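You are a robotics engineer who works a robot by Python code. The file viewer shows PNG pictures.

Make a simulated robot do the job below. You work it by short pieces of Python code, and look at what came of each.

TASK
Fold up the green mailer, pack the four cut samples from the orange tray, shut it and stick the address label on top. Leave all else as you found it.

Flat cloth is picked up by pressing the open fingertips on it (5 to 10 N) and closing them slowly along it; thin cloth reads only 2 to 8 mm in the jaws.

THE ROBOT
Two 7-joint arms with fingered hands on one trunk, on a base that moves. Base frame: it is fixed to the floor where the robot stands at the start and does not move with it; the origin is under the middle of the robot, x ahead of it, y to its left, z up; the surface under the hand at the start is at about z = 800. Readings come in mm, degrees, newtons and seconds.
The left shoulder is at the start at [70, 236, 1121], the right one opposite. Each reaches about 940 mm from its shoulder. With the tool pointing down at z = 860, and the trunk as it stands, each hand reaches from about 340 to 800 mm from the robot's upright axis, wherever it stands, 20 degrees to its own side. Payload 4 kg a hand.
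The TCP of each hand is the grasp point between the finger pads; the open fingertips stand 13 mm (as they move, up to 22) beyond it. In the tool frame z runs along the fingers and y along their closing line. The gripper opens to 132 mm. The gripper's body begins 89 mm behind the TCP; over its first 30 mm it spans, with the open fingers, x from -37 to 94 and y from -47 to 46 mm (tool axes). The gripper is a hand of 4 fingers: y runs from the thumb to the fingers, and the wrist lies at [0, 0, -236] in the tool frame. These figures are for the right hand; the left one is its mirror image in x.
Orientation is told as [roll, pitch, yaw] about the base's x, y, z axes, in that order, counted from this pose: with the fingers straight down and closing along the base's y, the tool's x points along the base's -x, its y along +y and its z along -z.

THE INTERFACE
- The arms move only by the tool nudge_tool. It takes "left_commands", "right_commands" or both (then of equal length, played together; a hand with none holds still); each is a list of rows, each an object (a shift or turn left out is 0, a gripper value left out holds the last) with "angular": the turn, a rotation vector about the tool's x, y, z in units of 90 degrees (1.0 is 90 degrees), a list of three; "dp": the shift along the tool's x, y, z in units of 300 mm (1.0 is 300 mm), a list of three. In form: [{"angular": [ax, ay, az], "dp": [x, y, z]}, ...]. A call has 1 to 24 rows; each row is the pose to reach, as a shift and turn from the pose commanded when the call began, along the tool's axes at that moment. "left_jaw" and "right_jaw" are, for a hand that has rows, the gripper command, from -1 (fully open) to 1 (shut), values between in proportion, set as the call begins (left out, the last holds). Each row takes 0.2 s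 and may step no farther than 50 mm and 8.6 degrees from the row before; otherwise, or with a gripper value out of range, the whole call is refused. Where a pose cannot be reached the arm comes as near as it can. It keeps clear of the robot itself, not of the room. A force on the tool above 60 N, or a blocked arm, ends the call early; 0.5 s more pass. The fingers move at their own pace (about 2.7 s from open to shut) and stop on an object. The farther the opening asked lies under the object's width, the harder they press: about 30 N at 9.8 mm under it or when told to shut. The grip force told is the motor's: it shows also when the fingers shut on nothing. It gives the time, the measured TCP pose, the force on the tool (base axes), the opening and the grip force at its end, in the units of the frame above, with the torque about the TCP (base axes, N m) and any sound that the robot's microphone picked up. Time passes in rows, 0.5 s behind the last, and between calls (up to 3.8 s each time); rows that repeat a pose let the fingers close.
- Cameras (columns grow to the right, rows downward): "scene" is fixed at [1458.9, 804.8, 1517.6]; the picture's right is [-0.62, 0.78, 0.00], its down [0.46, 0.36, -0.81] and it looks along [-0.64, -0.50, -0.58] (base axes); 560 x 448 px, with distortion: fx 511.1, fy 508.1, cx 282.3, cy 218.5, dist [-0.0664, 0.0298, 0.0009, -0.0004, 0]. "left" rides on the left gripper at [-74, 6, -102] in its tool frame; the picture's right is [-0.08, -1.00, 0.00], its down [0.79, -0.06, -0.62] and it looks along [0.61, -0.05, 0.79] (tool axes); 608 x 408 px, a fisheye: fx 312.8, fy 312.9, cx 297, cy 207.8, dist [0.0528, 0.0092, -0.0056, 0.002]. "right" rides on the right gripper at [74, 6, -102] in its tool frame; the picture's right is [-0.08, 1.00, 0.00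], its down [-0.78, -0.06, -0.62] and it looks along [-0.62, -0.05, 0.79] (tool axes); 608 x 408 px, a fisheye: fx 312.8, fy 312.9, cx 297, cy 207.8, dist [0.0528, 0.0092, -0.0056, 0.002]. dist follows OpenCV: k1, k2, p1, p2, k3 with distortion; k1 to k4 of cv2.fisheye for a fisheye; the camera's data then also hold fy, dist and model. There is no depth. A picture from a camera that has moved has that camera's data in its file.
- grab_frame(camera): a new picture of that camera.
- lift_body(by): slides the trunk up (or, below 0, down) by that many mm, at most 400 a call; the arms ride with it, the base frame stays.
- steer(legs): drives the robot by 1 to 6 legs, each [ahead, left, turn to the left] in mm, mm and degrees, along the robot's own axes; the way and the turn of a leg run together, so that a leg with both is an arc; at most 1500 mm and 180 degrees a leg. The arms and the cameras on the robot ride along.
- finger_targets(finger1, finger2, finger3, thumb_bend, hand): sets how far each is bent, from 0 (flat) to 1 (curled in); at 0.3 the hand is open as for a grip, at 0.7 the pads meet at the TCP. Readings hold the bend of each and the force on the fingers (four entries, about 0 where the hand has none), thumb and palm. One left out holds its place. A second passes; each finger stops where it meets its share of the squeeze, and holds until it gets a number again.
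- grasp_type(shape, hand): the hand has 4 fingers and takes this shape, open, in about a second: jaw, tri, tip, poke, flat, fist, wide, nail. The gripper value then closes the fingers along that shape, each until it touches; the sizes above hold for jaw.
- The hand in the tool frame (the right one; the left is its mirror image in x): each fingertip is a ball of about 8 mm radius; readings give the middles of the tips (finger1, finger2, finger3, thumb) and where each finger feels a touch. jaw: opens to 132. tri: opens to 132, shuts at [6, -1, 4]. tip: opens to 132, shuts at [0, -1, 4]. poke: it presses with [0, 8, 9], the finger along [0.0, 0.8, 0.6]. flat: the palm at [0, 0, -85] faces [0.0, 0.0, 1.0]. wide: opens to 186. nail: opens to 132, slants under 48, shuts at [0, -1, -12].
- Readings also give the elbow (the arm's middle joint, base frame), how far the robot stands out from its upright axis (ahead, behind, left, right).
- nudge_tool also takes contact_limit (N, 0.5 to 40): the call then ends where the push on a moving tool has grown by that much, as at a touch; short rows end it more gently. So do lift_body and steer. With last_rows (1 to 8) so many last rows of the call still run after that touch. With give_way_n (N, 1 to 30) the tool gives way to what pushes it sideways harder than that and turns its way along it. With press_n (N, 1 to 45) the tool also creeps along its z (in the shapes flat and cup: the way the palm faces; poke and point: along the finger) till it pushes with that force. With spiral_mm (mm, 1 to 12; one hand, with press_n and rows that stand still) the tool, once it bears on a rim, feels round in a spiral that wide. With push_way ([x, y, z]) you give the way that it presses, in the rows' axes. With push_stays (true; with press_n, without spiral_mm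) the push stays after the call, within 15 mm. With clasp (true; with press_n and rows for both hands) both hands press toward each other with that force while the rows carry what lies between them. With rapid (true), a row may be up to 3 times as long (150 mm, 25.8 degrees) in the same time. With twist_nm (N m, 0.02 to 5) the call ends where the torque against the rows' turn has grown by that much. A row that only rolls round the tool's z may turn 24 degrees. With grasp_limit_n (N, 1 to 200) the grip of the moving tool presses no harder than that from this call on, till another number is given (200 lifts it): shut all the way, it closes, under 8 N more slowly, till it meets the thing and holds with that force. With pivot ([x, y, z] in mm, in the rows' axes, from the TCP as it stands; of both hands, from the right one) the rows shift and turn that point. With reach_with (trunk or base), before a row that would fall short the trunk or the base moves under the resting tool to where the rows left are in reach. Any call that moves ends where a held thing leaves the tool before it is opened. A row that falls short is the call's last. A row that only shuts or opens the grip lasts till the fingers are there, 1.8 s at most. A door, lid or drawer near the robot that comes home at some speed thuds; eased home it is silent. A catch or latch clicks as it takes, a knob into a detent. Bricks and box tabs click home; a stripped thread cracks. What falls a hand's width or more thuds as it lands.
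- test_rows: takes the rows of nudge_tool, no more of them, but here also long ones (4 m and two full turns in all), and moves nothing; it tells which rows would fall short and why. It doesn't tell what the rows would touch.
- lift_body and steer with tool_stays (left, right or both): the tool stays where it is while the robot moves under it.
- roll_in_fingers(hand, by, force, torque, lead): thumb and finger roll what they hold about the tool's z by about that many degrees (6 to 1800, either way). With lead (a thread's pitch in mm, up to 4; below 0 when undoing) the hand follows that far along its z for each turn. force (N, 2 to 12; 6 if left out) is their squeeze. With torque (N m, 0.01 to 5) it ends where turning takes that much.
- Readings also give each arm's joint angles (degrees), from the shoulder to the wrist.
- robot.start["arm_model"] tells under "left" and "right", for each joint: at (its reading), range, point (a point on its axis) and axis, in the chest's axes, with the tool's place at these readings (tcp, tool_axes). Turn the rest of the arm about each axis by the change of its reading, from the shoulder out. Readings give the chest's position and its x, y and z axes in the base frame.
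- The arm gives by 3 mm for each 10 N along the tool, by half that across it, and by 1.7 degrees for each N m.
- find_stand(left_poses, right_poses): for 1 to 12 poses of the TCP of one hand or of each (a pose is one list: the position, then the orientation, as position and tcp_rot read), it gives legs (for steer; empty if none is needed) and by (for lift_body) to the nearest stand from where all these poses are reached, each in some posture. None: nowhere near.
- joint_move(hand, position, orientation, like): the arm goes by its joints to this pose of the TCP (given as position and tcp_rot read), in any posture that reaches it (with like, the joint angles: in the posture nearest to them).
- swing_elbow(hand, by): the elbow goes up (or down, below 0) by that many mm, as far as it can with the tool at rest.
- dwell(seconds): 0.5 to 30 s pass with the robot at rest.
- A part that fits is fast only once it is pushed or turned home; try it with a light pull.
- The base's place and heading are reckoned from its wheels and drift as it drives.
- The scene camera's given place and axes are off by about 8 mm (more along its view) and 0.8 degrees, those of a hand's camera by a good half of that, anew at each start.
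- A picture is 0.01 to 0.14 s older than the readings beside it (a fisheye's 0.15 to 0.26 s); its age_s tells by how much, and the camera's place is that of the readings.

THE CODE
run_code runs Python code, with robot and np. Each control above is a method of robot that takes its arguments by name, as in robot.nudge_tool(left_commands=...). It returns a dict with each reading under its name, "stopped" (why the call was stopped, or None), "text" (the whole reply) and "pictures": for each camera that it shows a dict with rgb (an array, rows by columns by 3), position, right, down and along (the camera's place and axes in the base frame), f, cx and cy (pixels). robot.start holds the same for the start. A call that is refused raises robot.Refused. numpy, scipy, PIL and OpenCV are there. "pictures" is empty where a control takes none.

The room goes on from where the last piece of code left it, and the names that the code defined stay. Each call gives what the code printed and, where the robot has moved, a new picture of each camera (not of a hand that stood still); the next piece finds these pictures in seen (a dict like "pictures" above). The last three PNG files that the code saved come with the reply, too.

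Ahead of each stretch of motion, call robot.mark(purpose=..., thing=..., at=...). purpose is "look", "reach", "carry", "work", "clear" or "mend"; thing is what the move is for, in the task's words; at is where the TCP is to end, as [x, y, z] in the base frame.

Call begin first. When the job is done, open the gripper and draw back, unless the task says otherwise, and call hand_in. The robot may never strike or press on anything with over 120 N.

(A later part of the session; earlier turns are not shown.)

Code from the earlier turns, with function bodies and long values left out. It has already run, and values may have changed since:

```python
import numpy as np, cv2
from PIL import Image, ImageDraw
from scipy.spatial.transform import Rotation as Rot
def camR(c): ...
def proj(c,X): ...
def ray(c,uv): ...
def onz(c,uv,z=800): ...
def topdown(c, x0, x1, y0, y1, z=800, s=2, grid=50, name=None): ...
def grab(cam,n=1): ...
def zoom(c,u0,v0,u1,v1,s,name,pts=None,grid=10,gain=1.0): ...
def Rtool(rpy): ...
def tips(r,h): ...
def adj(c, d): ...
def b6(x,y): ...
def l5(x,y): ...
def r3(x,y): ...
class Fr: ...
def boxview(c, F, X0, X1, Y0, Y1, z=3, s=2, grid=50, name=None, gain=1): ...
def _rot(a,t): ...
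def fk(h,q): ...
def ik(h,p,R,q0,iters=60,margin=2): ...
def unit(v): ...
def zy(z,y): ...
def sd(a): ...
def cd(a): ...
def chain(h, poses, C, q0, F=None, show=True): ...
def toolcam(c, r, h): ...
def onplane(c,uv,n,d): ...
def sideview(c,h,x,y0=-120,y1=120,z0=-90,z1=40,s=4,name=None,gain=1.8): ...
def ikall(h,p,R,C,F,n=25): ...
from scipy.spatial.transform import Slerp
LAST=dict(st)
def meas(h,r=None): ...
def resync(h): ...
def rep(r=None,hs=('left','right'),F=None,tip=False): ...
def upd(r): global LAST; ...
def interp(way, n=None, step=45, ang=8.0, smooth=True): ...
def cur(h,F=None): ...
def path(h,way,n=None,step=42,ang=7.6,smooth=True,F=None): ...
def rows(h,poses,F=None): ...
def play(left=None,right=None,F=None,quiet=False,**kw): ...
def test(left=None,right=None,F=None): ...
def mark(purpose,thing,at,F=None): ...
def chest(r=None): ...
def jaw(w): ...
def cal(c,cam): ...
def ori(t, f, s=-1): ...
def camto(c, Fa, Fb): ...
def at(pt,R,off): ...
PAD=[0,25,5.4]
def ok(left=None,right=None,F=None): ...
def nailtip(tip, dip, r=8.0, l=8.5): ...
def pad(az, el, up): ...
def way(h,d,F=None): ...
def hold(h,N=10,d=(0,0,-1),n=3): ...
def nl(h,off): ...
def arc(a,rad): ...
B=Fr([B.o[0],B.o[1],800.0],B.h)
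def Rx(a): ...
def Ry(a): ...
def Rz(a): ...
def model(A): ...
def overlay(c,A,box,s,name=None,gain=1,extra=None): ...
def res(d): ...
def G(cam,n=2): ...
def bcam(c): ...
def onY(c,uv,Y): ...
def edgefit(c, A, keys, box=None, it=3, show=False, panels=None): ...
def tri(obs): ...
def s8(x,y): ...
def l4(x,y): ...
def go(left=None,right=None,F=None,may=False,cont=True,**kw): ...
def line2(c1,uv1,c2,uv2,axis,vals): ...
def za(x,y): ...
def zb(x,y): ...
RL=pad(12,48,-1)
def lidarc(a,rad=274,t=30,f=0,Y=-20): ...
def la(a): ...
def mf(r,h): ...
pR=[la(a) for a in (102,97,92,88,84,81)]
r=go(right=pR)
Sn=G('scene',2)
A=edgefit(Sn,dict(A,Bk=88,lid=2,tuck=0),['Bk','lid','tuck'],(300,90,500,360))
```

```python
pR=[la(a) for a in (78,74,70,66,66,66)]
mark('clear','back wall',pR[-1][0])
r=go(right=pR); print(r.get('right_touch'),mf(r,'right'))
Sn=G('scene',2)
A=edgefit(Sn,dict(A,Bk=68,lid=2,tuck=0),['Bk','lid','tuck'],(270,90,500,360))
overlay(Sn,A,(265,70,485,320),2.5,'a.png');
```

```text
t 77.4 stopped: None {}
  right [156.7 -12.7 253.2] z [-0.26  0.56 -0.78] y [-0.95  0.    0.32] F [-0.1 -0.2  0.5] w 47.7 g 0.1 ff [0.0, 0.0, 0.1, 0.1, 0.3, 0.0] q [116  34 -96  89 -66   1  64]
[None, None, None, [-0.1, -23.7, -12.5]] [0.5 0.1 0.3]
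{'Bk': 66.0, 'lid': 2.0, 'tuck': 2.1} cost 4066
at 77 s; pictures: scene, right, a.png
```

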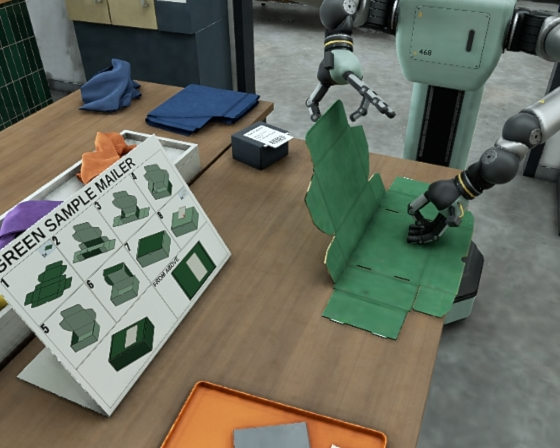

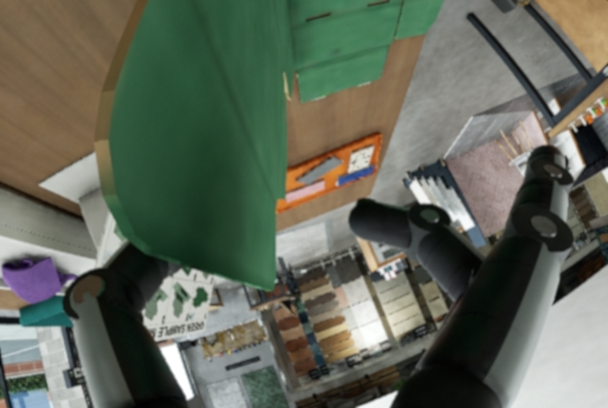

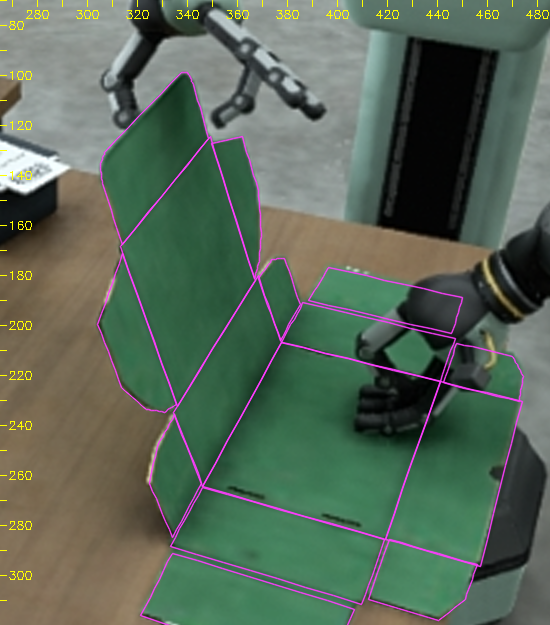

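```python
C=chest(); qR=np.array(LAST['right_joint angles']); qL=np.array(LAST['left_joint angles'])
for f in (35,50):
    q,o=chain('right',[lidarc(a,274,18,f,-40) for a in (100,120,130,140,150,160)],C,qR,B,False); print(f,np.array(o)[:,0],q.round())
resync('left')
RL3=pad(62,50,-1)
pL=path('left',[at([-25,-40,32],RL,PAD),at([0,-140,45],pad(38,49,-1),PAD),at([18,-222,30],RL3,PAD),at([20,-228,12],RL3,PAD)],n=11)
mark('reach','green mailer, right side panel',pL[-1][0])
r=go(left=pL)
mark('work','hold the green mailer down',at([20,-228,9],RL3,PAD)[0])
r=hold('left',15,n=4); rep(tip=True)
```

```text
35 [0.1 0.  0.  0.  0.1 0.2] [ 90. -21. -84.  42. -61. -27.  60.]
50 [0.  0.2 0.  0.  0.  0.2] [  97.  -21. -104.   56.  -54.  -32.   82.]
t 78.4 stopped: stopped in row 3 (left hand): the held thing left the tool; the commanded pose is now the measured one {}
  left [-11.4 -42.1  46.5] z [ 0.64  0.16 -0.75] y [-0.72 -0.19 -0.66] F [-0.3 -1.6 -0.1] w 33.4 g 0.0 ff [0.0, 0.0, 0.0, 0.1, 0.0, 0.1] q [  98   34 -110   80  -35   26 -106]
t 81.0 stopped: None {}
  left [  27.4 -214.6   31.5] z [ 0.31  0.57 -0.76] y [-0.36 -0.67 -0.65] F [-0.2  0.4  0.8] w 32.1 g 0.1 ff [0.0, 0.0, 0.0, 0.0, 0.1, 0.0] q [  99   30 -107  130  -60  -40  -25]
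t 82.3 stopped: None {}
  left [  27.  -215.1   32. ] z [ 0.31  0.57 -0.76] y [-0.36 -0.67 -0.65] F [-1.2 -0.  21.9] w 32.5 g 10.0 ff [4.7, 8.2, 8.5, 0.1, 0.0, 0.0] q [  99   30 -107  129  -59  -40  -26]
t 82.3 stopped: None {}
  left [  27.  -215.1   32. ] z [ 0.31  0.57 -0.76] y [-0.36 -0.67 -0.65] F [-1.2 -0.  21.9] w 32.5 g 10.0 ff [4.7, 8.2, 8.5, 0.1, 0.0, 0.0] q [  99   30 -107  129  -59  -40  -26]
     tips [[-0.2, -216.8, 11.9], [20.1, -229.3, 11.7], [40.4, -239.7, 12.2], [6.5, -254.1, 41.8]]
  right [156.9 -11.6 252.5] z [-0.25  0.57 -0.78] y [-0.95  0.    0.31] F [ 0.5  1.  -0.4] w 47.7 g 0.0 ff [0.0, 0.0, 0.0, 0.1, 0.2, 0.0] q [116  34 -96  89 -66   1  64]
     tips [[59.0, -36.8, 281.0], [130.0, -17.8, 271.1], [67.3, 1.1, 306.3], [191.7, -18.5, 251.2]]
at 82 s; pictures: scene, left
```

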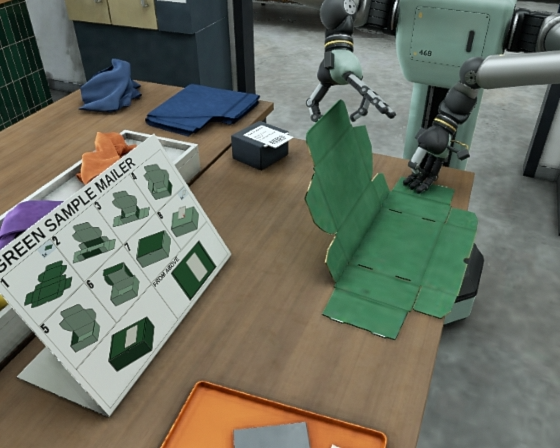

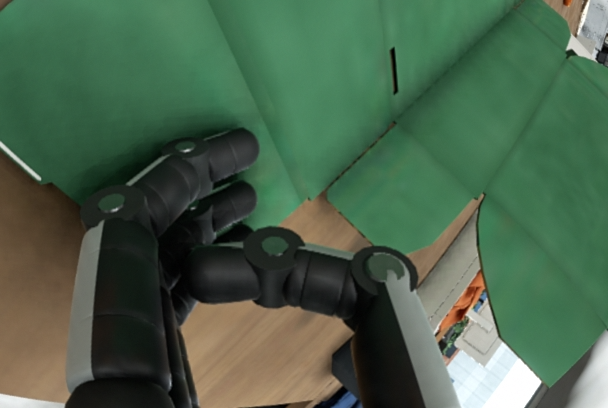

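```python
def la(a,rad=274): return lidarc(a,rad,18,34.2+max(0,a-100)*0.2,-18-max(0,a-90)*0.2)
pR=[la(a) for a in (70,77,86,95,104,113,121,129,136,141,143,143,143)]
mark('work','crease the back wall',pR[-1][0])
r=go(right=pR); print(r.get('right_touch'),mf(r,'right')); rep(tip=True)
Sn=G('scene',2)
A=edgefit(Sn,dict(A,Bk=137,lid=9,tuck=2),['x','Bk','lid'],(300,90,560,360))
overlay(Sn,A,(300,90,560,350),2.8,'a.png');
```

```text
t 85.4 stopped: None {}
  right [-173.9  -16.8  167. ] z [-0.22  0.68 -0.7 ] y [-0.95  0.    0.3 ] F [-1.1 -0.2  0.2] w 43.6 g 0.0 ff [0.0, 0.0, 0.0, 0.0, 0.9, 0.0] q [ 108  -15 -102   59  -59  -15   82]
[None, None, None, [6.3, -26.8, -1.5]] [0.4 0.  1.2]
t 85.4 stopped: None {}
  left [  27.3 -216.2   27.7] z [ 0.31  0.57 -0.76] y [-0.36 -0.67 -0.65] F [ 1.1 -0.2 17.6] w 33.8 g 8.9 ff [2.7, 8.4, 6.4, 0.1, 0.0, 0.0] q [  99   29 -107  129  -59  -40  -25]
     tips [[1.8, -215.9, 9.6], [20.9, -228.6, 8.4], [38.7, -242.2, 9.1], [7.1, -254.7, 37.8]]
  right [-173.9  -16.8  167. ] z [-0.22  0.68 -0.7 ] y [-0.95  0.    0.3 ] F [-1.1 -0.2  0.2] w 43.6 g 0.0 ff [0.0, 0.0, 0.0, 0.0, 0.9, 0.0] q [ 108  -15 -102   59  -59  -15   82]
     tips [[-273.2, -41.4, 190.9], [-201.4, -24.3, 184.4], [-263.7, -7.9, 221.4], [-141.0, -25.1, 165.8]]
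{'x': 0.2, 'Bk': 135.8, 'lid': 13.4} cost 4320
at 85 s; pictures: scene, right, a.png
```

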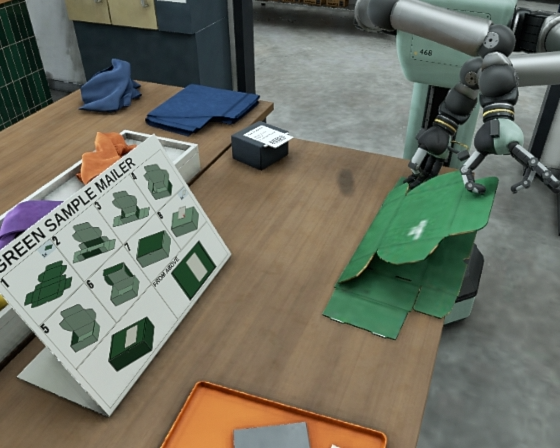

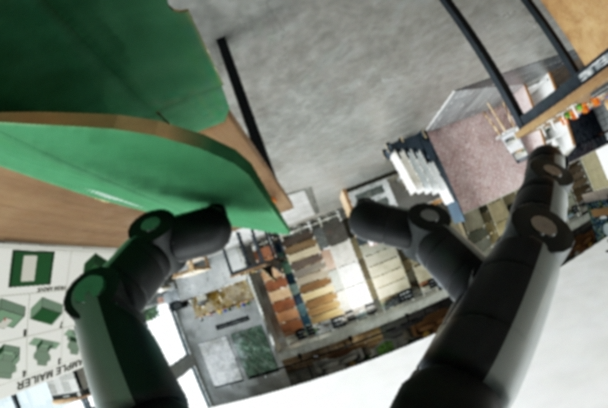

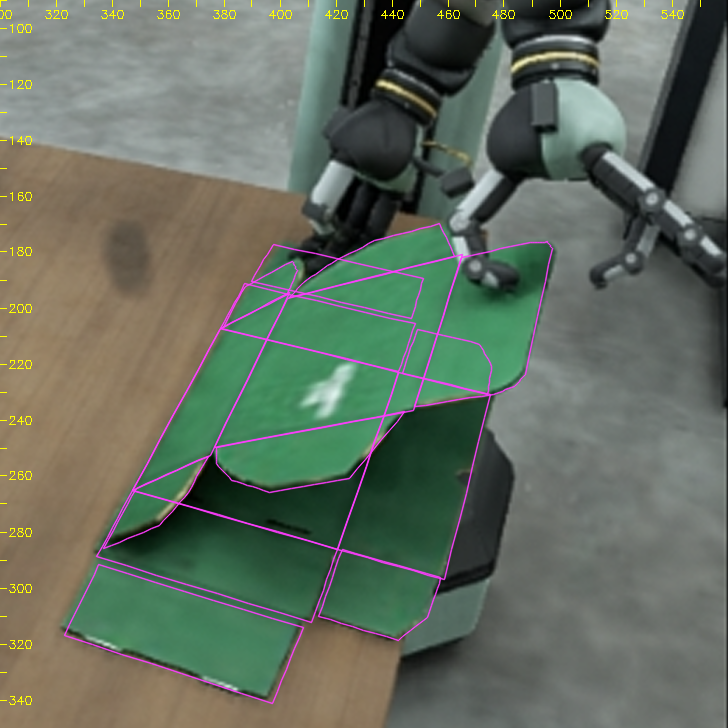

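```python
pR=[la(a) for a in (140,133,125,116,107,99,92,87,85,85,85)]
mark('clear','back wall',pR[-1][0])
r=go(right=pR); print(r.get('right_touch'),mf(r,'right'))
Sn=G('scene',2)
A=edgefit(Sn,dict(A,x=3,Bk=85,lid=3,tuck=2),['x','Bk','lid','tuck'],(300,90,500,360))
overlay(Sn,A,(285,70,505,350),2.5,'a.png');
```

```text
t 88.5 stopped: None {}
  right [ 68.8 -13.1 273.4] z [-0.25  0.56 -0.79] y [-0.95  0.01  0.31] F [-0.3  0.3  0.8] w 47.4 g 0.0 ff [0.0, 0.0, 0.0, 0.0, 0.2, 0.0] q [117  22 -95  82 -68   1  70]
None [ 0.3 -0.1 -0.3]
{'x': 0.9, 'Bk': 84.3, 'lid': 2.8, 'tuck': 0.4} cost 3526
at 89 s; pictures: scene, right, a.png
```

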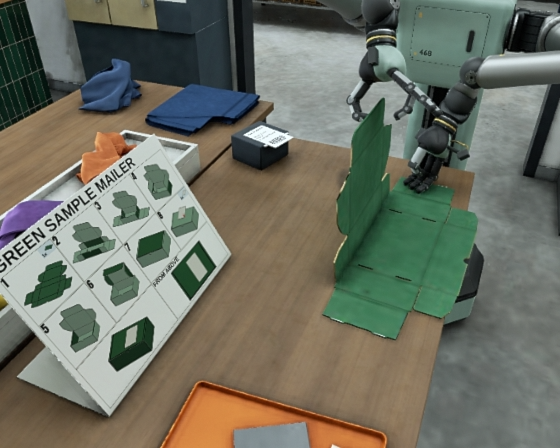

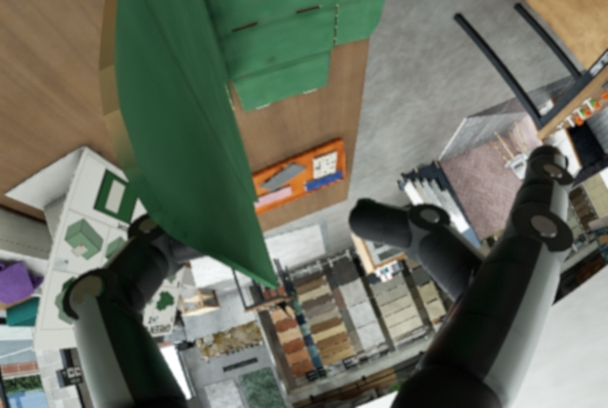

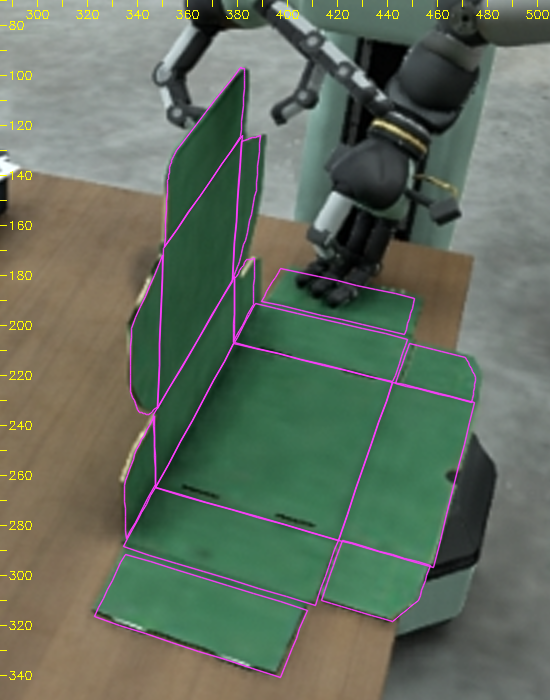

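```python
C=chest(); qR=np.array(LAST['right_joint angles'])
for t,f in ((18,43),(30,35),(40,30),(30,25),(45,40)):
    way_=[lidarc(a,274,18+(t-18)*min(1,(a-85)/60),34+(f-34)*min(1,(a-85)/60),-20-(a-85)*0.2) for a in (90,105,120,135,150,160,168,174)]
    q,o=chain('right',way_,C,qR,B,False); print(t,f,np.array(o)[:,0],q.round())
    pR=path('right',way_,n=16); print(ok(right=pR))
```

```text
18 43 [0.  0.1 0.1 0.1 0.2 0.1 0.1 0.2] [ 79. -21. -85.  45. -48. -42.  52.]
right hand would fall short: row 15 (row 15: the arm would meet the other arm; short by 17.0 mm and 0.0 degrees; another posture of the arm reaches the last pose; with reach_with the robot looks for a place from which the rows are in reach)
right fingertips at the last pose, as now bent (base frame): [[499.0, 745.0, 857.0], [533.0, 679.0, 849.0], [534.0, 743.0, 887.0], [547.0, 620.0, 830.0]]
False
30 35 [0.  0.1 0.1 0.1 0.1 0.  0.  0. ] [  91.  -15. -105.   54.  -41.  -15.   78.]
True
40 30 [0.  0.  0.  0.1 0.1 0.  0.  0. ] [  88.   -8. -101.   59.  -34.  -12.   75.]
True
30 25 [0.  0.1 0.1 0.1 0.1 0.1 0.  0. ] [  91.  -18. -103.   44.  -45.   -1.   72.]
True
45 40 [0.  0.  0.1 0.1 0.1 0.  0.  0. ] [  86.   -5. -104.   68.  -24.  -26.   79.]
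True
at 89 s; pictures: scene
```

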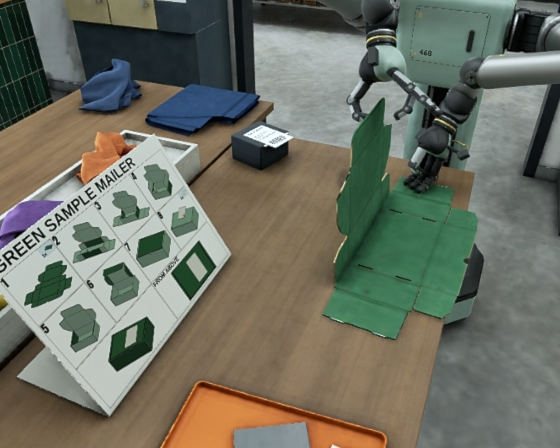

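```python
def la(a): 
    k=min(1,max(0,a-85)/60); return lidarc(a,274,18+12*k,34-6*k,-20-(a-85)*0.15)
pR=[la(a) for a in (88,95,104,113,122,131,140,149,157,164,169,172,173,173,173)]
mark('work','crease the back wall',pR[-1][0])
r=go(right=pR); print(r.get('right_touch'),mf(r,'right')); rep(tip=True)
Sn=G('scene',2)
A=edgefit(Sn,dict(A,x=2,Bk=165,lid=12,tuck=2),['Bk','lid'],(300,150,560,380))
overlay(Sn,A,(300,130,560,380),2.8,'a.png');
```

```text
t 92.4 stopped: None {}
  right [-227.1  -28.9   43.1] z [-0.44  0.47 -0.76] y [-0.86  0.    0.5 ] F [-0.2 -0.1  0.7] w 47.8 g 0.0 ff [0.1, 0.0, 0.0, 0.0, 1.0, 0.1] q [  91  -16 -102   48  -44   -7   73]
[None, None, None, [4.4, -59.4, -11.7]] [0.3 0.  1. ]
t 92.4 stopped: None {}
  left [  26.3 -213.8   31.2] z [ 0.31  0.58 -0.76] y [-0.36 -0.67 -0.65] F [ 2.2  2.6 15.7] w 33.2 g 7.5 ff [3.2, 6.8, 5.2, 0.0, 0.0, 0.0] q [  99   29 -107  129  -59  -40  -26]
     tips [[-1.0, -216.5, 10.5], [20.1, -227.3, 10.3], [38.6, -239.9, 10.2], [5.8, -252.7, 40.7]]
  right [-227.1  -28.9   43.1] z [-0.44  0.47 -0.76] y [-0.86  0.    0.5 ] F [-0.2 -0.1  0.7] w 47.8 g 0.0 ff [0.1, 0.0, 0.0, 0.0, 1.0, 0.1] q [  91  -16 -102   48  -44   -7   73]
     tips [[-315.5, -54.2, 93.8], [-249.3, -33.9, 67.5], [-304.3, -13.6, 113.1], [-194.4, -34.5, 34.6]]
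{'Bk': 142.0, 'lid': 46.7} cost 3178
at 92 s; pictures: scene, right, a.png
```

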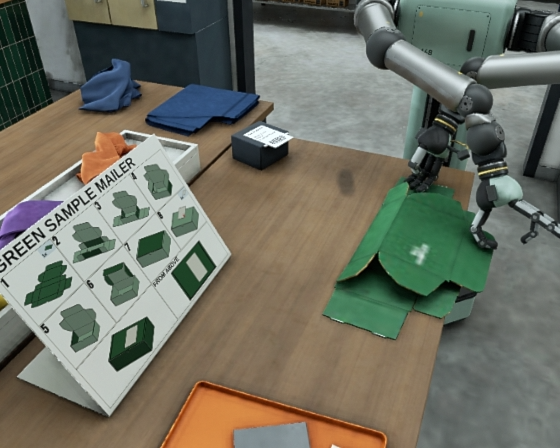

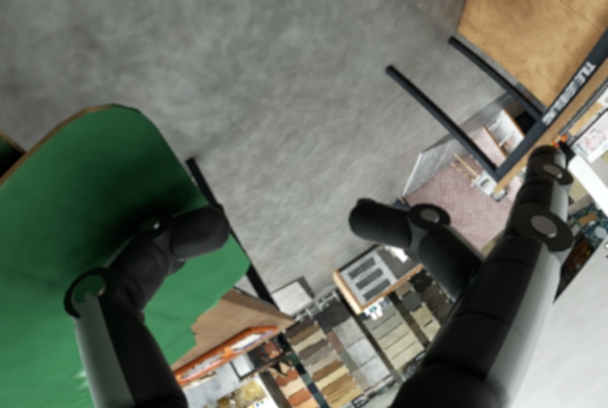

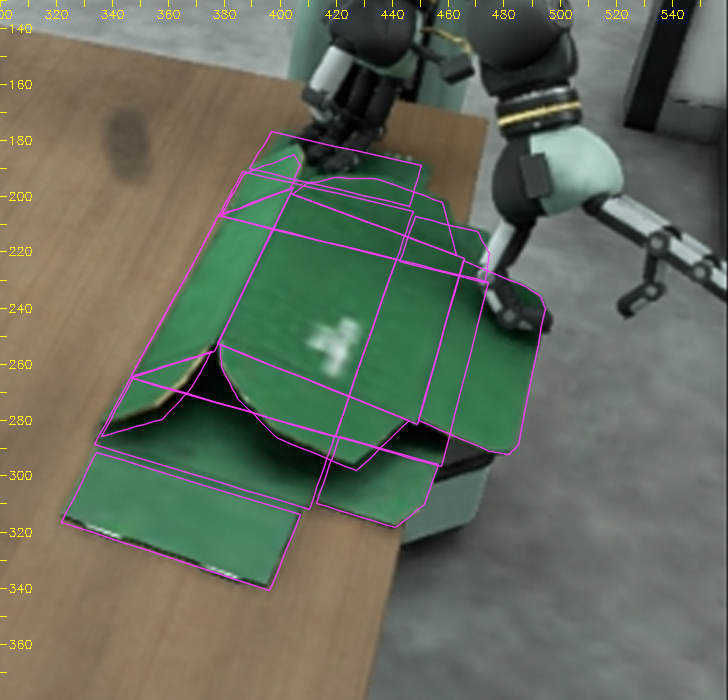

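```python
def la(a,rad=267): 
    k=min(1,max(0,a-85)/60); return lidarc(a,rad,18+12*k,34-6*k,-20-(a-85)*0.15)
pR=[la(171,270)]+[la(a) for a in (166,158,149,140,131,122,113,105,98,93,90,90,90)]
mark('clear','back wall',pR[-1][0])
r=go(right=pR); print(r.get('right_touch'),mf(r,'right'))
Sn=G('scene',2)
A=edgefit(Sn,dict(A,x=2,Bk=78,lid=20,tuck=2),['x','y','yaw','Bk','lid','tuck'],(300,90,520,360))
overlay(Sn,A,(285,70,505,350),3,'a.png');
```

```text
t 95.9 stopped: None {}
  right [ 48.4  -9.8 266. ] z [-0.28  0.55 -0.79] y [-0.95 -0.    0.33] F [0.2 0.  0. ] w 43.3 g 0.0 ff [0.0, 0.0, 0.0, 0.0, 0.0, 0.0] q [116  19 -95  80 -67   2  70]
None [ 0.2 -0.3  0.1]
{'x': -1.8, 'y': 0.9, 'yaw': -1.4, 'Bk': 79.4, 'lid': 24.5, 'tuck': 1.6} cost 3181
at 96 s; pictures: scene, right, a.png
```

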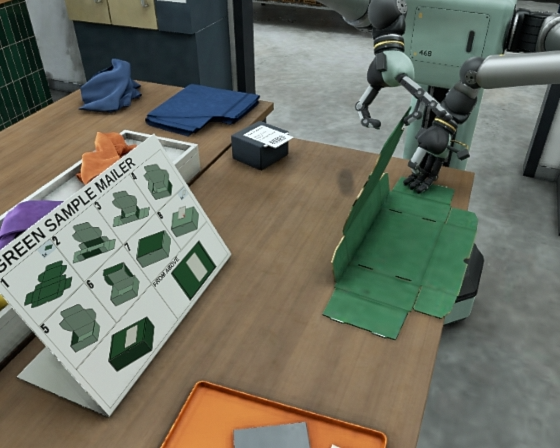

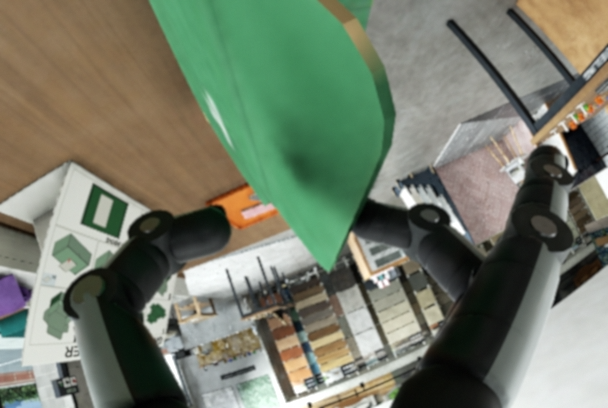

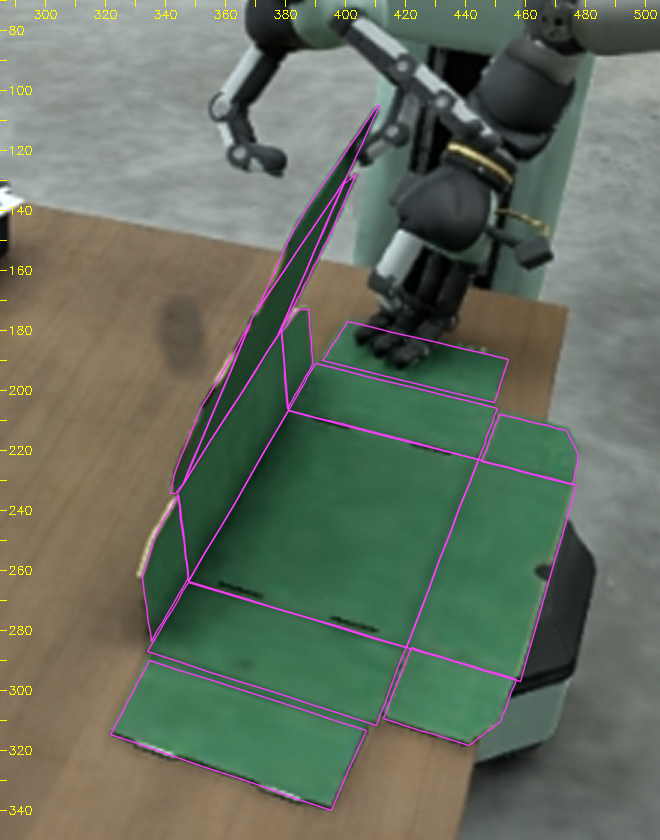

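```python
resync('left'); resync('right')
C=chest(); qR=np.array(LAST['right_joint angles']); qL=np.array(LAST['left_joint angles'])
RH=pad(86,55,1)
p,R=cur('right')
wR=[(p+[8,-10,32],R),(p+[5,-120,45],Slerp([0,1],Rot.from_matrix([R,RH]))(0.3).as_matrix()),at([15,-190,270],Slerp([0,1],Rot.from_matrix([R,RH]))(0.7).as_matrix(),PAD),at([5,-170,170],RH,PAD)]
chain('right',wR+[at([33,-97,10],RH,PAD)],C,qR,B)
RS=pad(10,33,-1)
wL=[at([15,-228,40],RL3,PAD),at([-90,-160,60],pad(38,44,-1),PAD),at([-170,-90,30],pad(14,36,-1),PAD),at([-178,-80,-10],RS,PAD)]
chain('left',wL+[at([-148,-75,-13],RS,PAD),at([-92,-70,63],pad(10,40,-1),PAD),at([-33,-60,40],pad(10,45,-1),PAD)],C,qL,B)
pR=path('right',wR); pL=path('left',wL); n=max(len(pR),len(pL)); print(len(pR),len(pL))
pR=path('right',wR,n=n); pL=path('left',wL,n=n); print(ok(pL,pR))
```

```text
[ 56.4 -19.8 298. ] err 0 0 [119.  19. -94.  78. -69.   5.  69.] elbow [ 362. -357.  480.]
[  53.4 -129.8  311. ] err 0 0 [123.  23. -86. 103. -82.  -2. 115.] elbow [ 382. -375.  499.]
[  24.4 -211.4  259.6] err 4 1 [131.  13. -94. 115. -82.   2. 170.] elbow [ 323. -392.  544.]
[   3.4 -193.5  160.1] err 55 13 [112.  10. -94.  97. -82.  -6. 170.] elbow [ 305. -330.  447.]
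[  31.4 -120.5    0.1] err 14 3 [ 83.  11. -90.  93. -82. -40. 170.] elbow [ 315. -309.  277.]
[  22.4 -214.2   60.2] err 0 0 [ 103.   31. -104.  130.  -62.  -34.  -23.] elbow [-344. -341.  378.]
[ -79.4 -151.7   81.7] err 0 0 [  98.   61. -104.  120.  -37.   -5.  -85.] elbow [-484. -455.  338.]
[-160.   -87.5   53.4] err 0 0 [  93.   57. -108.   86.  -30.   38. -120.] elbow [-471. -437.  320.]
[-169.1  -78.4   13.9] err 0 0 [  88.   53. -110.   76.  -25.   47. -125.] elbow [-455. -418.  298.]
[-139.1  -73.4   10.9] err 0 0 [  87.   51. -109.   77.  -24.   44. -123.] elbow [-444. -408.  294.]
[-80.2 -67.9  85.6] err 0 0 [  98.   46. -107.   83.  -35.   36. -115.] elbow [-424. -388.  343.]
[-19.4 -57.6  61.5] err 0 0 [  97.   37. -108.   80.  -36.   30. -111.] elbow [-376. -354.  343.]
12 9
right hand would fall short: row 9, 10, 11, 12 (row 9: joint 5, 7 at its end (1 is at the shoulder); short by 7.0 mm and 3.0 degrees; the last pose is in reach with the trunk moved by -50.0 mm; with reach_with the robot looks for a place from which the rows are in reach)
left fingertips at the last pose, as now bent (base frame): [[529.0, 603.0, 787.0], [508.0, 594.0, 787.0], [486.0, 587.0, 786.0], [494.0, 627.0, 808.0]]
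right fingertips at the last pose, as now bent (base frame): [[512.0, 429.0, 1028.0], [460.0, 397.0, 986.0], [520.0, 383.0, 1028.0], [408.0, 388.0, 951.0]]
False
at 96 s; pictures: scene
```

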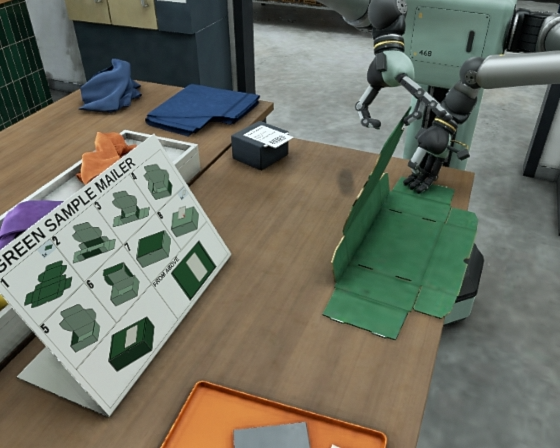

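```python
for az,el in ((86,55),(100,55),(70,55),(86,45)):
    p_,R_=at([33,-97,10],pad(az,el,1),PAD); print(az,el)
    sols=ikall('right',p_,R_,C,B,40)
    for s in sols[:6]: print('  %.0f'%s[0],s[1].round(),s[2].round())
```

```text
86 55
  15 [  32.    4.  -45.  103.   -4. -100.   52.] [ 280. -449.   34.]
  15 [  34.    6.  -50.  103.    9. -100.   44.] [ 288. -442.   39.]
  15 [  34.    6.  -51.  103.   12. -100.   42.] [ 289. -440.   41.]
  15 [  35.    6.  -52.  103.   16. -100.   40.] [ 291. -437.   43.]
  15 [  30.    2.  -40.  103.  -18. -100.   61.] [ 268. -456.   29.]
  14 [  37.    7.  -56.  102.   26. -101.   33.] [ 295. -429.   50.]
100 55
  20 [ 24.   1. -34. 107.  -6. -95.  31.] [ 263. -488.   10.]
  20 [ 26.   3. -40. 107.  13. -95.  18.] [ 274. -480.   14.]
  20 [ 26.   3. -40. 107.  13. -95.  18.] [ 273. -480.   14.]
  20 [ 29.   4. -46. 106.  33. -95.   5.] [ 280. -466.   22.]
  19 [ 29.   4. -47. 106.  35. -96.   4.] [ 281. -464.   23.]
  17 [ 36.   5. -56. 102.  64. -98. -16.] [ 284. -435.   45.]
70 55
  13 [ 108.   -9. -122.   88.  -71.  -13. -154.] [ 199. -324.  406.]
  12 [ 107.   -8. -122.   88.  -72.  -13. -154.] [ 202. -323.  403.]
  12 [ 107.   -8. -121.   88.  -72.  -13. -154.] [ 202. -323.  403.]
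  9 [ 105.   -7. -118.   87.  -75.  -16. -156.] [ 210. -318.  390.]
  9 [ 104.   -7. -118.   87.  -75.  -16. -156.] [ 210. -318.  389.]
  8 [  40.    3.  -55.   96.    3. -107.   67.] [ 270. -413.   63.]
86 45
  21 [ 41.  15. -66. 106.  17. -94.  52.] [ 337. -419.   65.]
  21 [ 36.  12. -54. 106. -20. -94.  77.] [ 325. -432.   51.]
  21 [ 42.  15. -69. 105.  27. -94.  45.] [ 336. -414.   70.]
  21 [ 43.  14. -72. 105.  35. -94.  40.] [ 334. -409.   75.]
  21 [ 44.  14. -73. 105.  39. -94.  37.] [ 332. -406.   77.]
  20 [ 35.   7. -45. 103. -50. -95.  98.] [ 299. -435.   45.]
at 96 s; pictures: none, as the robot has not moved
```

```python
RH=ori(0,25)
p,R=cur('right')
wR=[(p+[6,-8,34],R),([30,-120,318],ori(10,32)),([5,-190,270],ori(3,28)),([0,-175,190],RH)]
wL=[at([15,-228,40],RL3,PAD),at([-90,-160,60],pad(38,44,-1),PAD),at([-170,-90,30],pad(14,36,-1),PAD),at([-176,-80,-8],RS,PAD)]
pR=path('right',wR,n=11); pL=path('left',wL,n=11)
mark('reach','green mailer, front wall',pL[-1][0])
r=go(pL,pR)
r=upd(robot.finger_targets(finger1=0.68,finger2=0.68,finger3=0.68,thumb_bend=0.68,hand='right')); print(r['right_fingertips'],r['right_finger forces'])
Sn=G('scene',2); Ln=G('left',2); Rn=G('right',2)
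A=edgefit(Sn,A,['x','y','yaw','Bk','lid'],(300,90,520,360))
a=boxview(Ln,B,-190,-60,-200,30,2,3,gain=1.5,grid=25)
b=sideview(Rn,'right',23,-70,70,-90,40,3)
Image.fromarray(np.hstack([a,b])).save('a.png')
```

```text
t 96.8 stopped: stopped in row 3 (left hand): the held thing left the tool; the commanded pose is now the measured one {}
  left [  22.8 -213.1   54.3] z [ 0.31  0.56 -0.77] y [-0.37 -0.67 -0.64] F [-0.3  0.6  0.1] w 33.9 g 0.1 ff [0.0, 0.0, 0.1, 0.1, 0.0, 0.0] q [ 102   31 -104  131  -62  -35  -24]
  right [ 54.8 -13.9 293.9] z [-0.28  0.54 -0.79] y [-0.94 -0.    0.33] F [1.  0.4 0. ] w 43.3 g 0.2 ff [0.0, 0.1, 0.0, 0.1, 0.0, 0.1] q [119  19 -94  79 -69   4  70]
t 100.2 stopped: None {}
  left [-167.3  -79.2   18.4] z [ 0.83  0.15 -0.54] y [-0.53 -0.09 -0.84] F [-1.2  0.6  0.3] w 32.7 g 0.0 ff [0.0, 0.0, 0.0, 0.0, 0.0, 0.1] q [  88   55 -109   79  -26   45 -125]
  right [  -2.  -176.8  188.9] z [ 0.01  0.43 -0.9 ] y [-1.    0.   -0.01] F [0.3 0.1 0.4] w 43.3 g 0.1 ff [0.1, 0.1, 0.1, 0.0, 0.0, 0.0] q [ 132    3 -109  102  -69   13   98]
[[23.1, 20.6, 9.9], [0.0, 10.9, 5.5], [-23.5, 19.7, 10.1], [0.0, -11.7, 3.0]] [0.0, 0.0, 0.0, 0.1, 0.1, 0.0]
{'x': -1.8, 'y': 0.9, 'yaw': -1.4, 'Bk': 79.4, 'lid': 24.6} cost 3246
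at 102 s; pictures: scene, right, left, a.png
```

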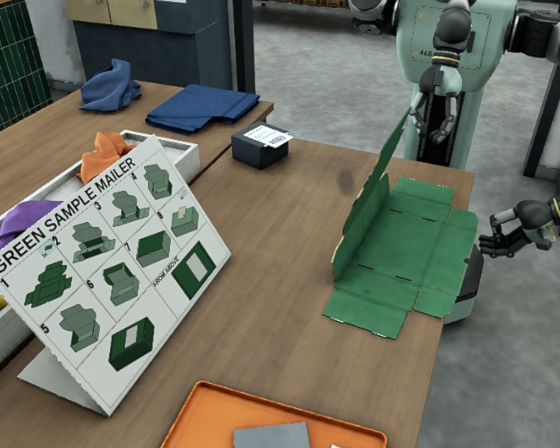

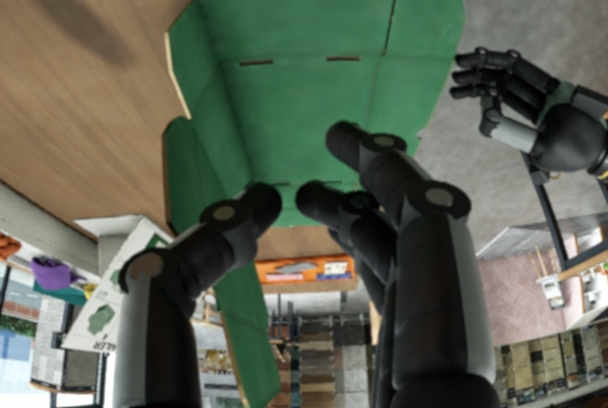

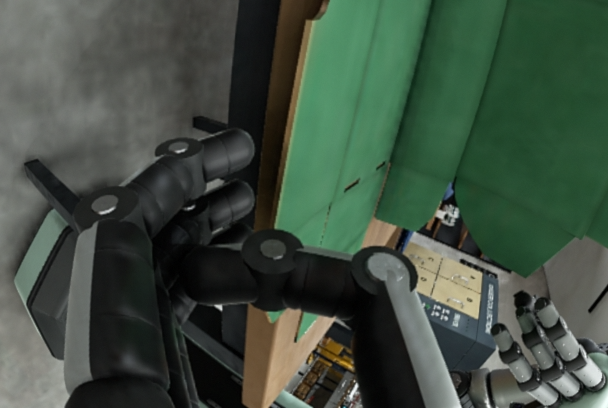

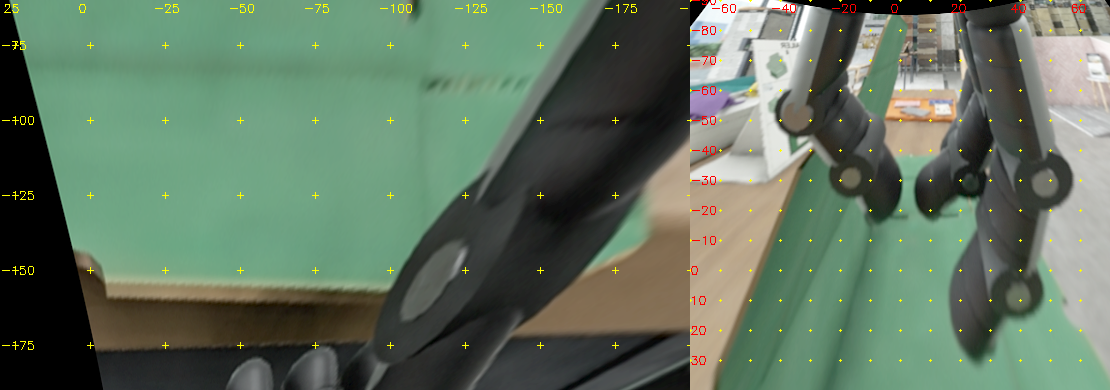

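```python
RH=ori(-3,18)
pR=path('right',[([8,-135,110],ori(-2,22)),([26,-90,45],RH),([30,-82,22],RH)],n=8)
RS=pad(6,33,-1)
pL=path('left',[at([-172,-74,-14],RS,PAD),at([-149,-70,-14],RS,PAD)],n=8)
mark('reach','green mailer, base panel',pR[-1][0])
r=go(pL,pR); rep(tip=True); print(r['right_fingertips'])
mark('work','hold the green mailer down',[30,-82,14])
r=hold('right',22,n=5); rep(tip=True,hs=['right'])
```

```text
t 104.2 stopped: None {}
  left [-141.4  -69.1   11.6] z [ 0.84  0.1  -0.54] y [-0.54 -0.05 -0.84] F [ 0.3  0.7 -0.7] w 32.7 g 0.0 ff [0.0, 0.0, 0.0, 0.0, 0.0, 0.0] q [  88   49 -109   74  -26   48 -127]
  right [ 27.6 -85.2  25.5] z [ 0.04  0.31 -0.95] y [-1.   -0.01 -0.05] F [-0.5 -0.6  3.2] w 18.2 g 2.3 ff [4.2, 0.0, 0.0, 0.0, 0.0, 0.0] q [ 113   -2 -124   80  -59   10   82]
t 104.2 stopped: None {}
  left [-141.4  -69.1   11.6] z [ 0.84  0.1  -0.54] y [-0.54 -0.05 -0.84] F [ 0.3  0.7 -0.7] w 32.7 g 0.0 ff [0.0, 0.0, 0.0, 0.0, 0.0, 0.0] q [  88   49 -109   74  -26   48 -127]
     tips [[-153.8, -47.6, -11.4], [-150.5, -69.8, -12.4], [-148.2, -92.3, -12.5], [-187.6, -73.5, 9.4]]
  right [ 27.6 -85.2  25.5] z [ 0.04  0.31 -0.95] y [-1.   -0.01 -0.05] F [-0.5 -0.6  3.2] w 18.2 g 2.3 ff [4.2, 0.0, 0.0, 0.0, 0.0, 0.0] q [ 113   -2 -124   80  -59   10   82]
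     tips [[16.8, -105.3, 12.8], [17.0, -83.6, 19.7], [15.0, -61.7, 25.9], [40.9, -84.3, 23.3]]
[[22.8, 11.6, 5.4], [0.0, 10.9, 5.5], [-22.8, 12.4, 6.3], [0.1, -13.2, 3.0]]
t 105.7 stopped: None {}
  right [ 26.1 -84.8  22.4] z [ 0.04  0.3  -0.95] y [-1.   -0.01 -0.04] F [-4.   0.4 20.3] w 17.1 g 9.5 ff [19.2, 0.1, 0.0, 0.0, 0.0, 0.1] q [ 112   -2 -124   79  -59   10   81]
t 105.7 stopped: None {}
  right [ 26.1 -84.8  22.4] z [ 0.04  0.3  -0.95] y [-1.   -0.01 -0.04] F [-4.   0.4 20.3] w 17.1 g 9.5 ff [19.2, 0.1, 0.0, 0.0, 0.0, 0.1] q [ 112   -2 -124   79  -59   10   81]
     tips [[16.3, -106.1, 13.5], [15.4, -83.2, 16.7], [13.5, -61.3, 22.8], [39.4, -83.9, 20.0]]
at 106 s; pictures: scene, right, left
```

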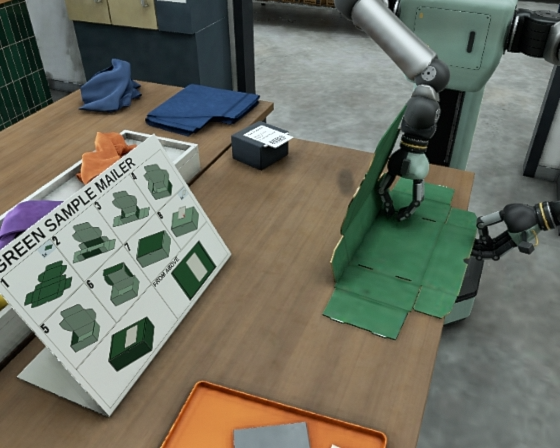

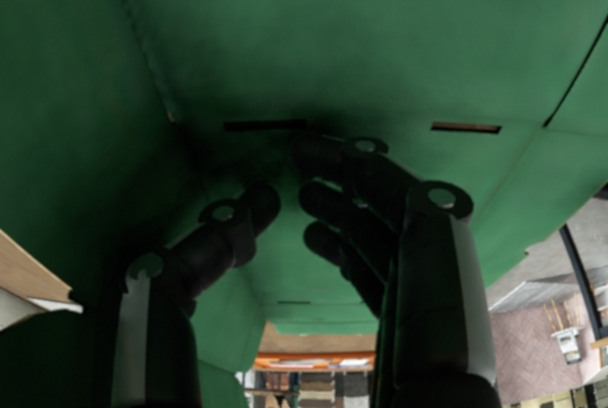

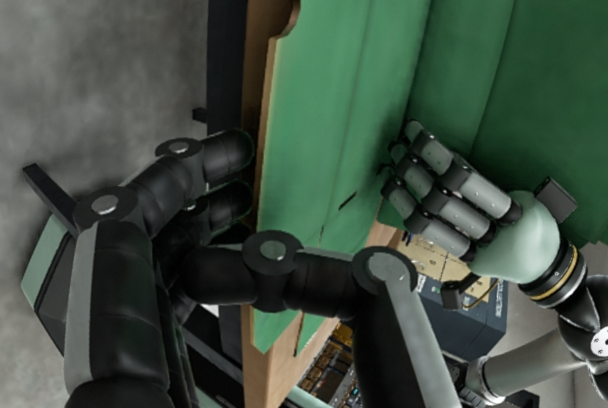

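```python
def fw(a,rho=62,Y=-66):
    el=33+12*min(1,max(0,a-20)/110)
    return at([-83-rho*cd(a)-9.5*sd(a),Y,1+rho*sd(a)-9.5*cd(a)],pad(3,el,-1),PAD)
pL=[at([-145,-68,-13],pad(4,33,-1),PAD)]+[fw(a) for a in (0,6,15,27,40,54,68,82,96,109,121,130,135,135,135)]
mark('work','fold the front wall up',pL[-1][0])
r=go(left=pL); print(mf(r,'left')); rep(tip=True)
Sn=G('scene',2)
A=edgefit(Sn,dict(A,F=135),['x','F'],(300,150,520,360))
overlay(Sn,A,(315,130,515,350),3,'a.png');
```

```text
t 109.4 stopped: None {}
  left [-33.6 -67.8  76.1] z [ 0.71  0.05 -0.71] y [-0.71 -0.03 -0.71] F [-1.7  0.4  1.2] w 32.2 g 1.2 ff [0.1, 2.6, 0.0, 0.0, 0.0, 0.1] q [ 100   37 -110   79  -38   38 -118]
[-2.  -0.1  2.1]
t 109.4 stopped: None {}
  left [-33.6 -67.8  76.1] z [ 0.71  0.05 -0.71] y [-0.71 -0.03 -0.71] F [-1.7  0.4  1.2] w 32.2 g 1.2 ff [0.1, 2.6, 0.0, 0.0, 0.0, 0.1] q [ 100   37 -110   79  -38   38 -118]
     tips [[-49.5, -46.0, 55.7], [-47.0, -68.0, 55.8], [-51.9, -91.8, 51.9], [-77.6, -71.0, 82.8]]
  right [ 29.3 -83.8  18.1] z [ 0.05  0.31 -0.95] y [-1.    0.   -0.05] F [ 2.7 -0.6 23.1] w 14.3 g 11.9 ff [14.6, 2.2, 0.0, 0.2, 6.6, 0.1] q [ 112   -2 -124   79  -59    9   82]
     tips [[25.0, -105.9, 11.3], [16.7, -82.1, 12.4], [16.9, -60.1, 18.6], [43.0, -82.1, 14.7]]
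{'x': 14.1, 'F': 142.5} cost 3477
at 109 s; pictures: scene, right, left, a.png
```

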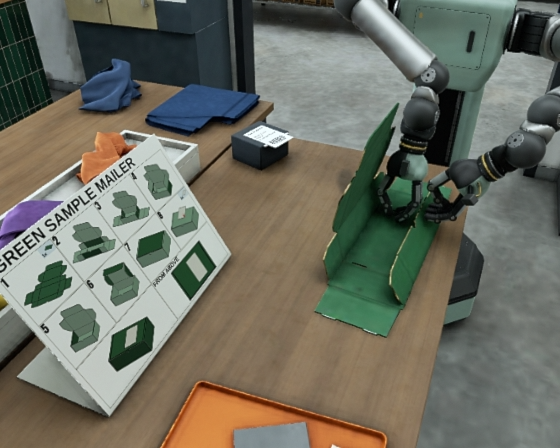

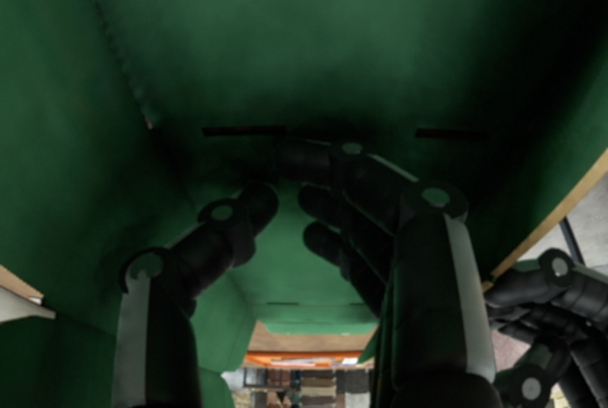

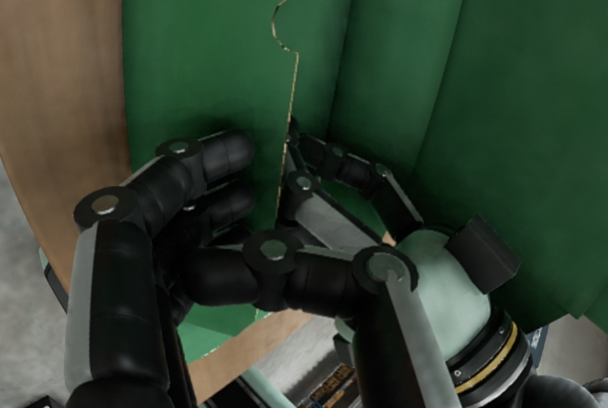

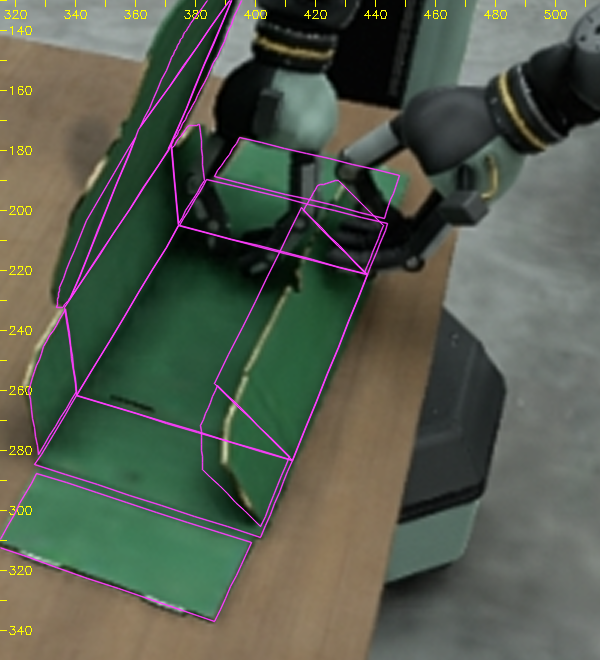

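```python
A=edgefit(Sn,dict(A,x=10,yaw=-3,F=126,Bk=76,lid=20),['x','y','yaw','F','Bk','lid'],(300,90,520,360))
overlay(Sn,A,(305,90,505,350),3,'a.png');
```

```text
{'x': 9.8, 'y': 0.1, 'yaw': -2.5, 'F': 131.8, 'Bk': 76.6, 'lid': 23.6} cost 4075
at 109 s; pictures: a.png
```

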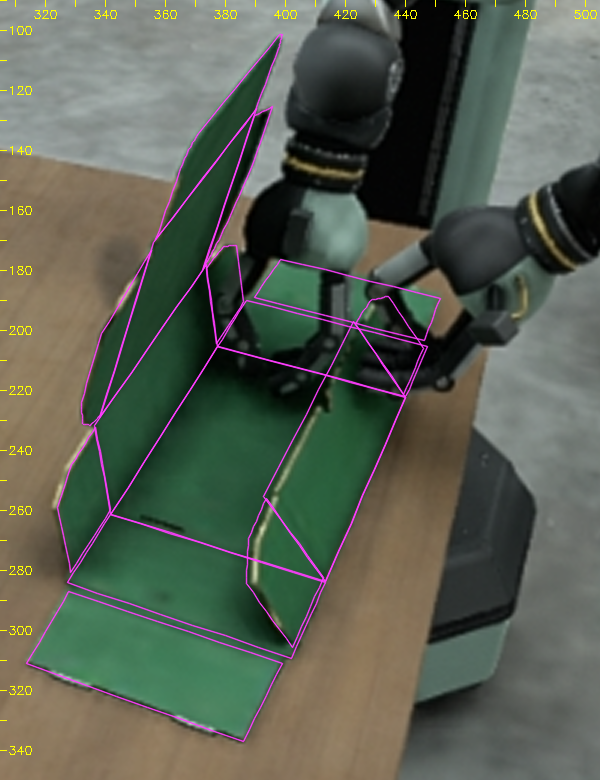

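```python
def fw(a,rho=62,Y=-60,X0=-74):
    el=33+12*min(1,max(0,a-20)/110)
    return at([X0-rho*cd(a)-9.5*sd(a),Y,1+rho*sd(a)-9.5*cd(a)],pad(0,el,-1),PAD)
resync('left'); resync('right')
pL=[fw(a) for a in (120,108,94,80,68,60)]
mark('mend','front wall',pL[-1][0])
r=go(left=pL)
Sn=G('scene',2)
A=edgefit(Sn,dict(A,F=68),['x','yaw','F'],(300,150,520,360))
RH=ori(-3,9)
pR=path('right',[([30,-83,31],ori(-3,15)),([46,-80,30],RH),([48,-80,20],RH)],n=5)
mark('mend','hold the green mailer down',[48,-80,16])
r=go(right=pR)
r=hold('right',16,n=4); rep(tip=True)
Sn=G('scene',2)
A=edgefit(Sn,A,['x','y','yaw','F','Bk','lid'],(300,90,520,360))
overlay(Sn,A,(305,90,505,350),2.5,'a.png');
```

```text
t 111.1 stopped: None {}
  left [-100.1  -58.5   72.2] z [ 0.8 -0.  -0.6] y [-0.6  0.  -0.8] F [-0.5 -0.3  0.3] w 32.1 g 0.0 ff [0.1, 0.1, 0.0, 0.0, 0.0, 0.1] q [  97   41 -112   70  -35   52 -127]
{'x': 9.7, 'yaw': -2.5, 'F': 65.6} cost 2881
t 112.2 stopped: stopped in row 3 (right hand): the held thing left the tool; the commanded pose is now the measured one {}
  right [ 30.3 -85.6  24.8] z [ 0.05  0.25 -0.97] y [-1.   -0.01 -0.05] F [-1.2  0.8  0.9] w 18.3 g 0.4 ff [1.1, 0.1, 0.0, 0.0, 0.0, 0.1] q [ 112   -2 -124   76  -60   14   79]
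t 113.4 stopped: None {}
  right [ 47.2 -78.2  20.5] z [ 0.05  0.17 -0.99] y [-1.   -0.   -0.05] F [-1.4  1.5  3.7] w 18.3 g 2.0 ff [4.0, 0.1, 0.0, 0.1, 0.1, 0.0] q [ 111   -2 -125   70  -62   21   73]
t 114.7 stopped: None {}
  right [ 45.1 -78.6  20.3] z [ 0.05  0.15 -0.99] y [-1.    0.   -0.05] F [-2.9  1.3 16.4] w 17.3 g 8.2 ff [16.8, 0.0, 0.0, 0.1, 0.1, 0.0] q [ 110   -3 -126   69  -62   22   73]
t 114.7 stopped: None {}
  left [-102.3  -58.8   73. ] z [ 0.8 -0.  -0.6] y [-0.6 -0.  -0.8] F [-0.6 -1.4  0.1] w 32.3 g 0.1 ff [0.0, 0.1, 0.0, 0.0, 0.0, 0.0] q [  97   41 -112   70  -35   52 -127]
     tips [[-114.1, -36.4, 50.5], [-112.9, -59.1, 50.4], [-113.0, -81.8, 50.1], [-147.0, -58.5, 74.0]]
  right [ 45.1 -78.6  20.3] z [ 0.05  0.15 -0.99] y [-1.    0.   -0.05] F [-2.9  1.3 16.4] w 17.3 g 8.2 ff [16.8, 0.0, 0.0, 0.1, 0.1, 0.0] q [ 110   -3 -126   69  -62   22   73]
     tips [[35.2, -100.6, 12.6], [34.7, -78.0, 14.8], [32.8, -55.1, 17.0], [58.6, -78.7, 17.6]]
{'x': 11.2, 'y': -0.2, 'yaw': -2.2, 'F': 64.8, 'Bk': 72.7, 'lid': 23.0} cost 4010
at 115 s; pictures: scene, right, left, a.png
```

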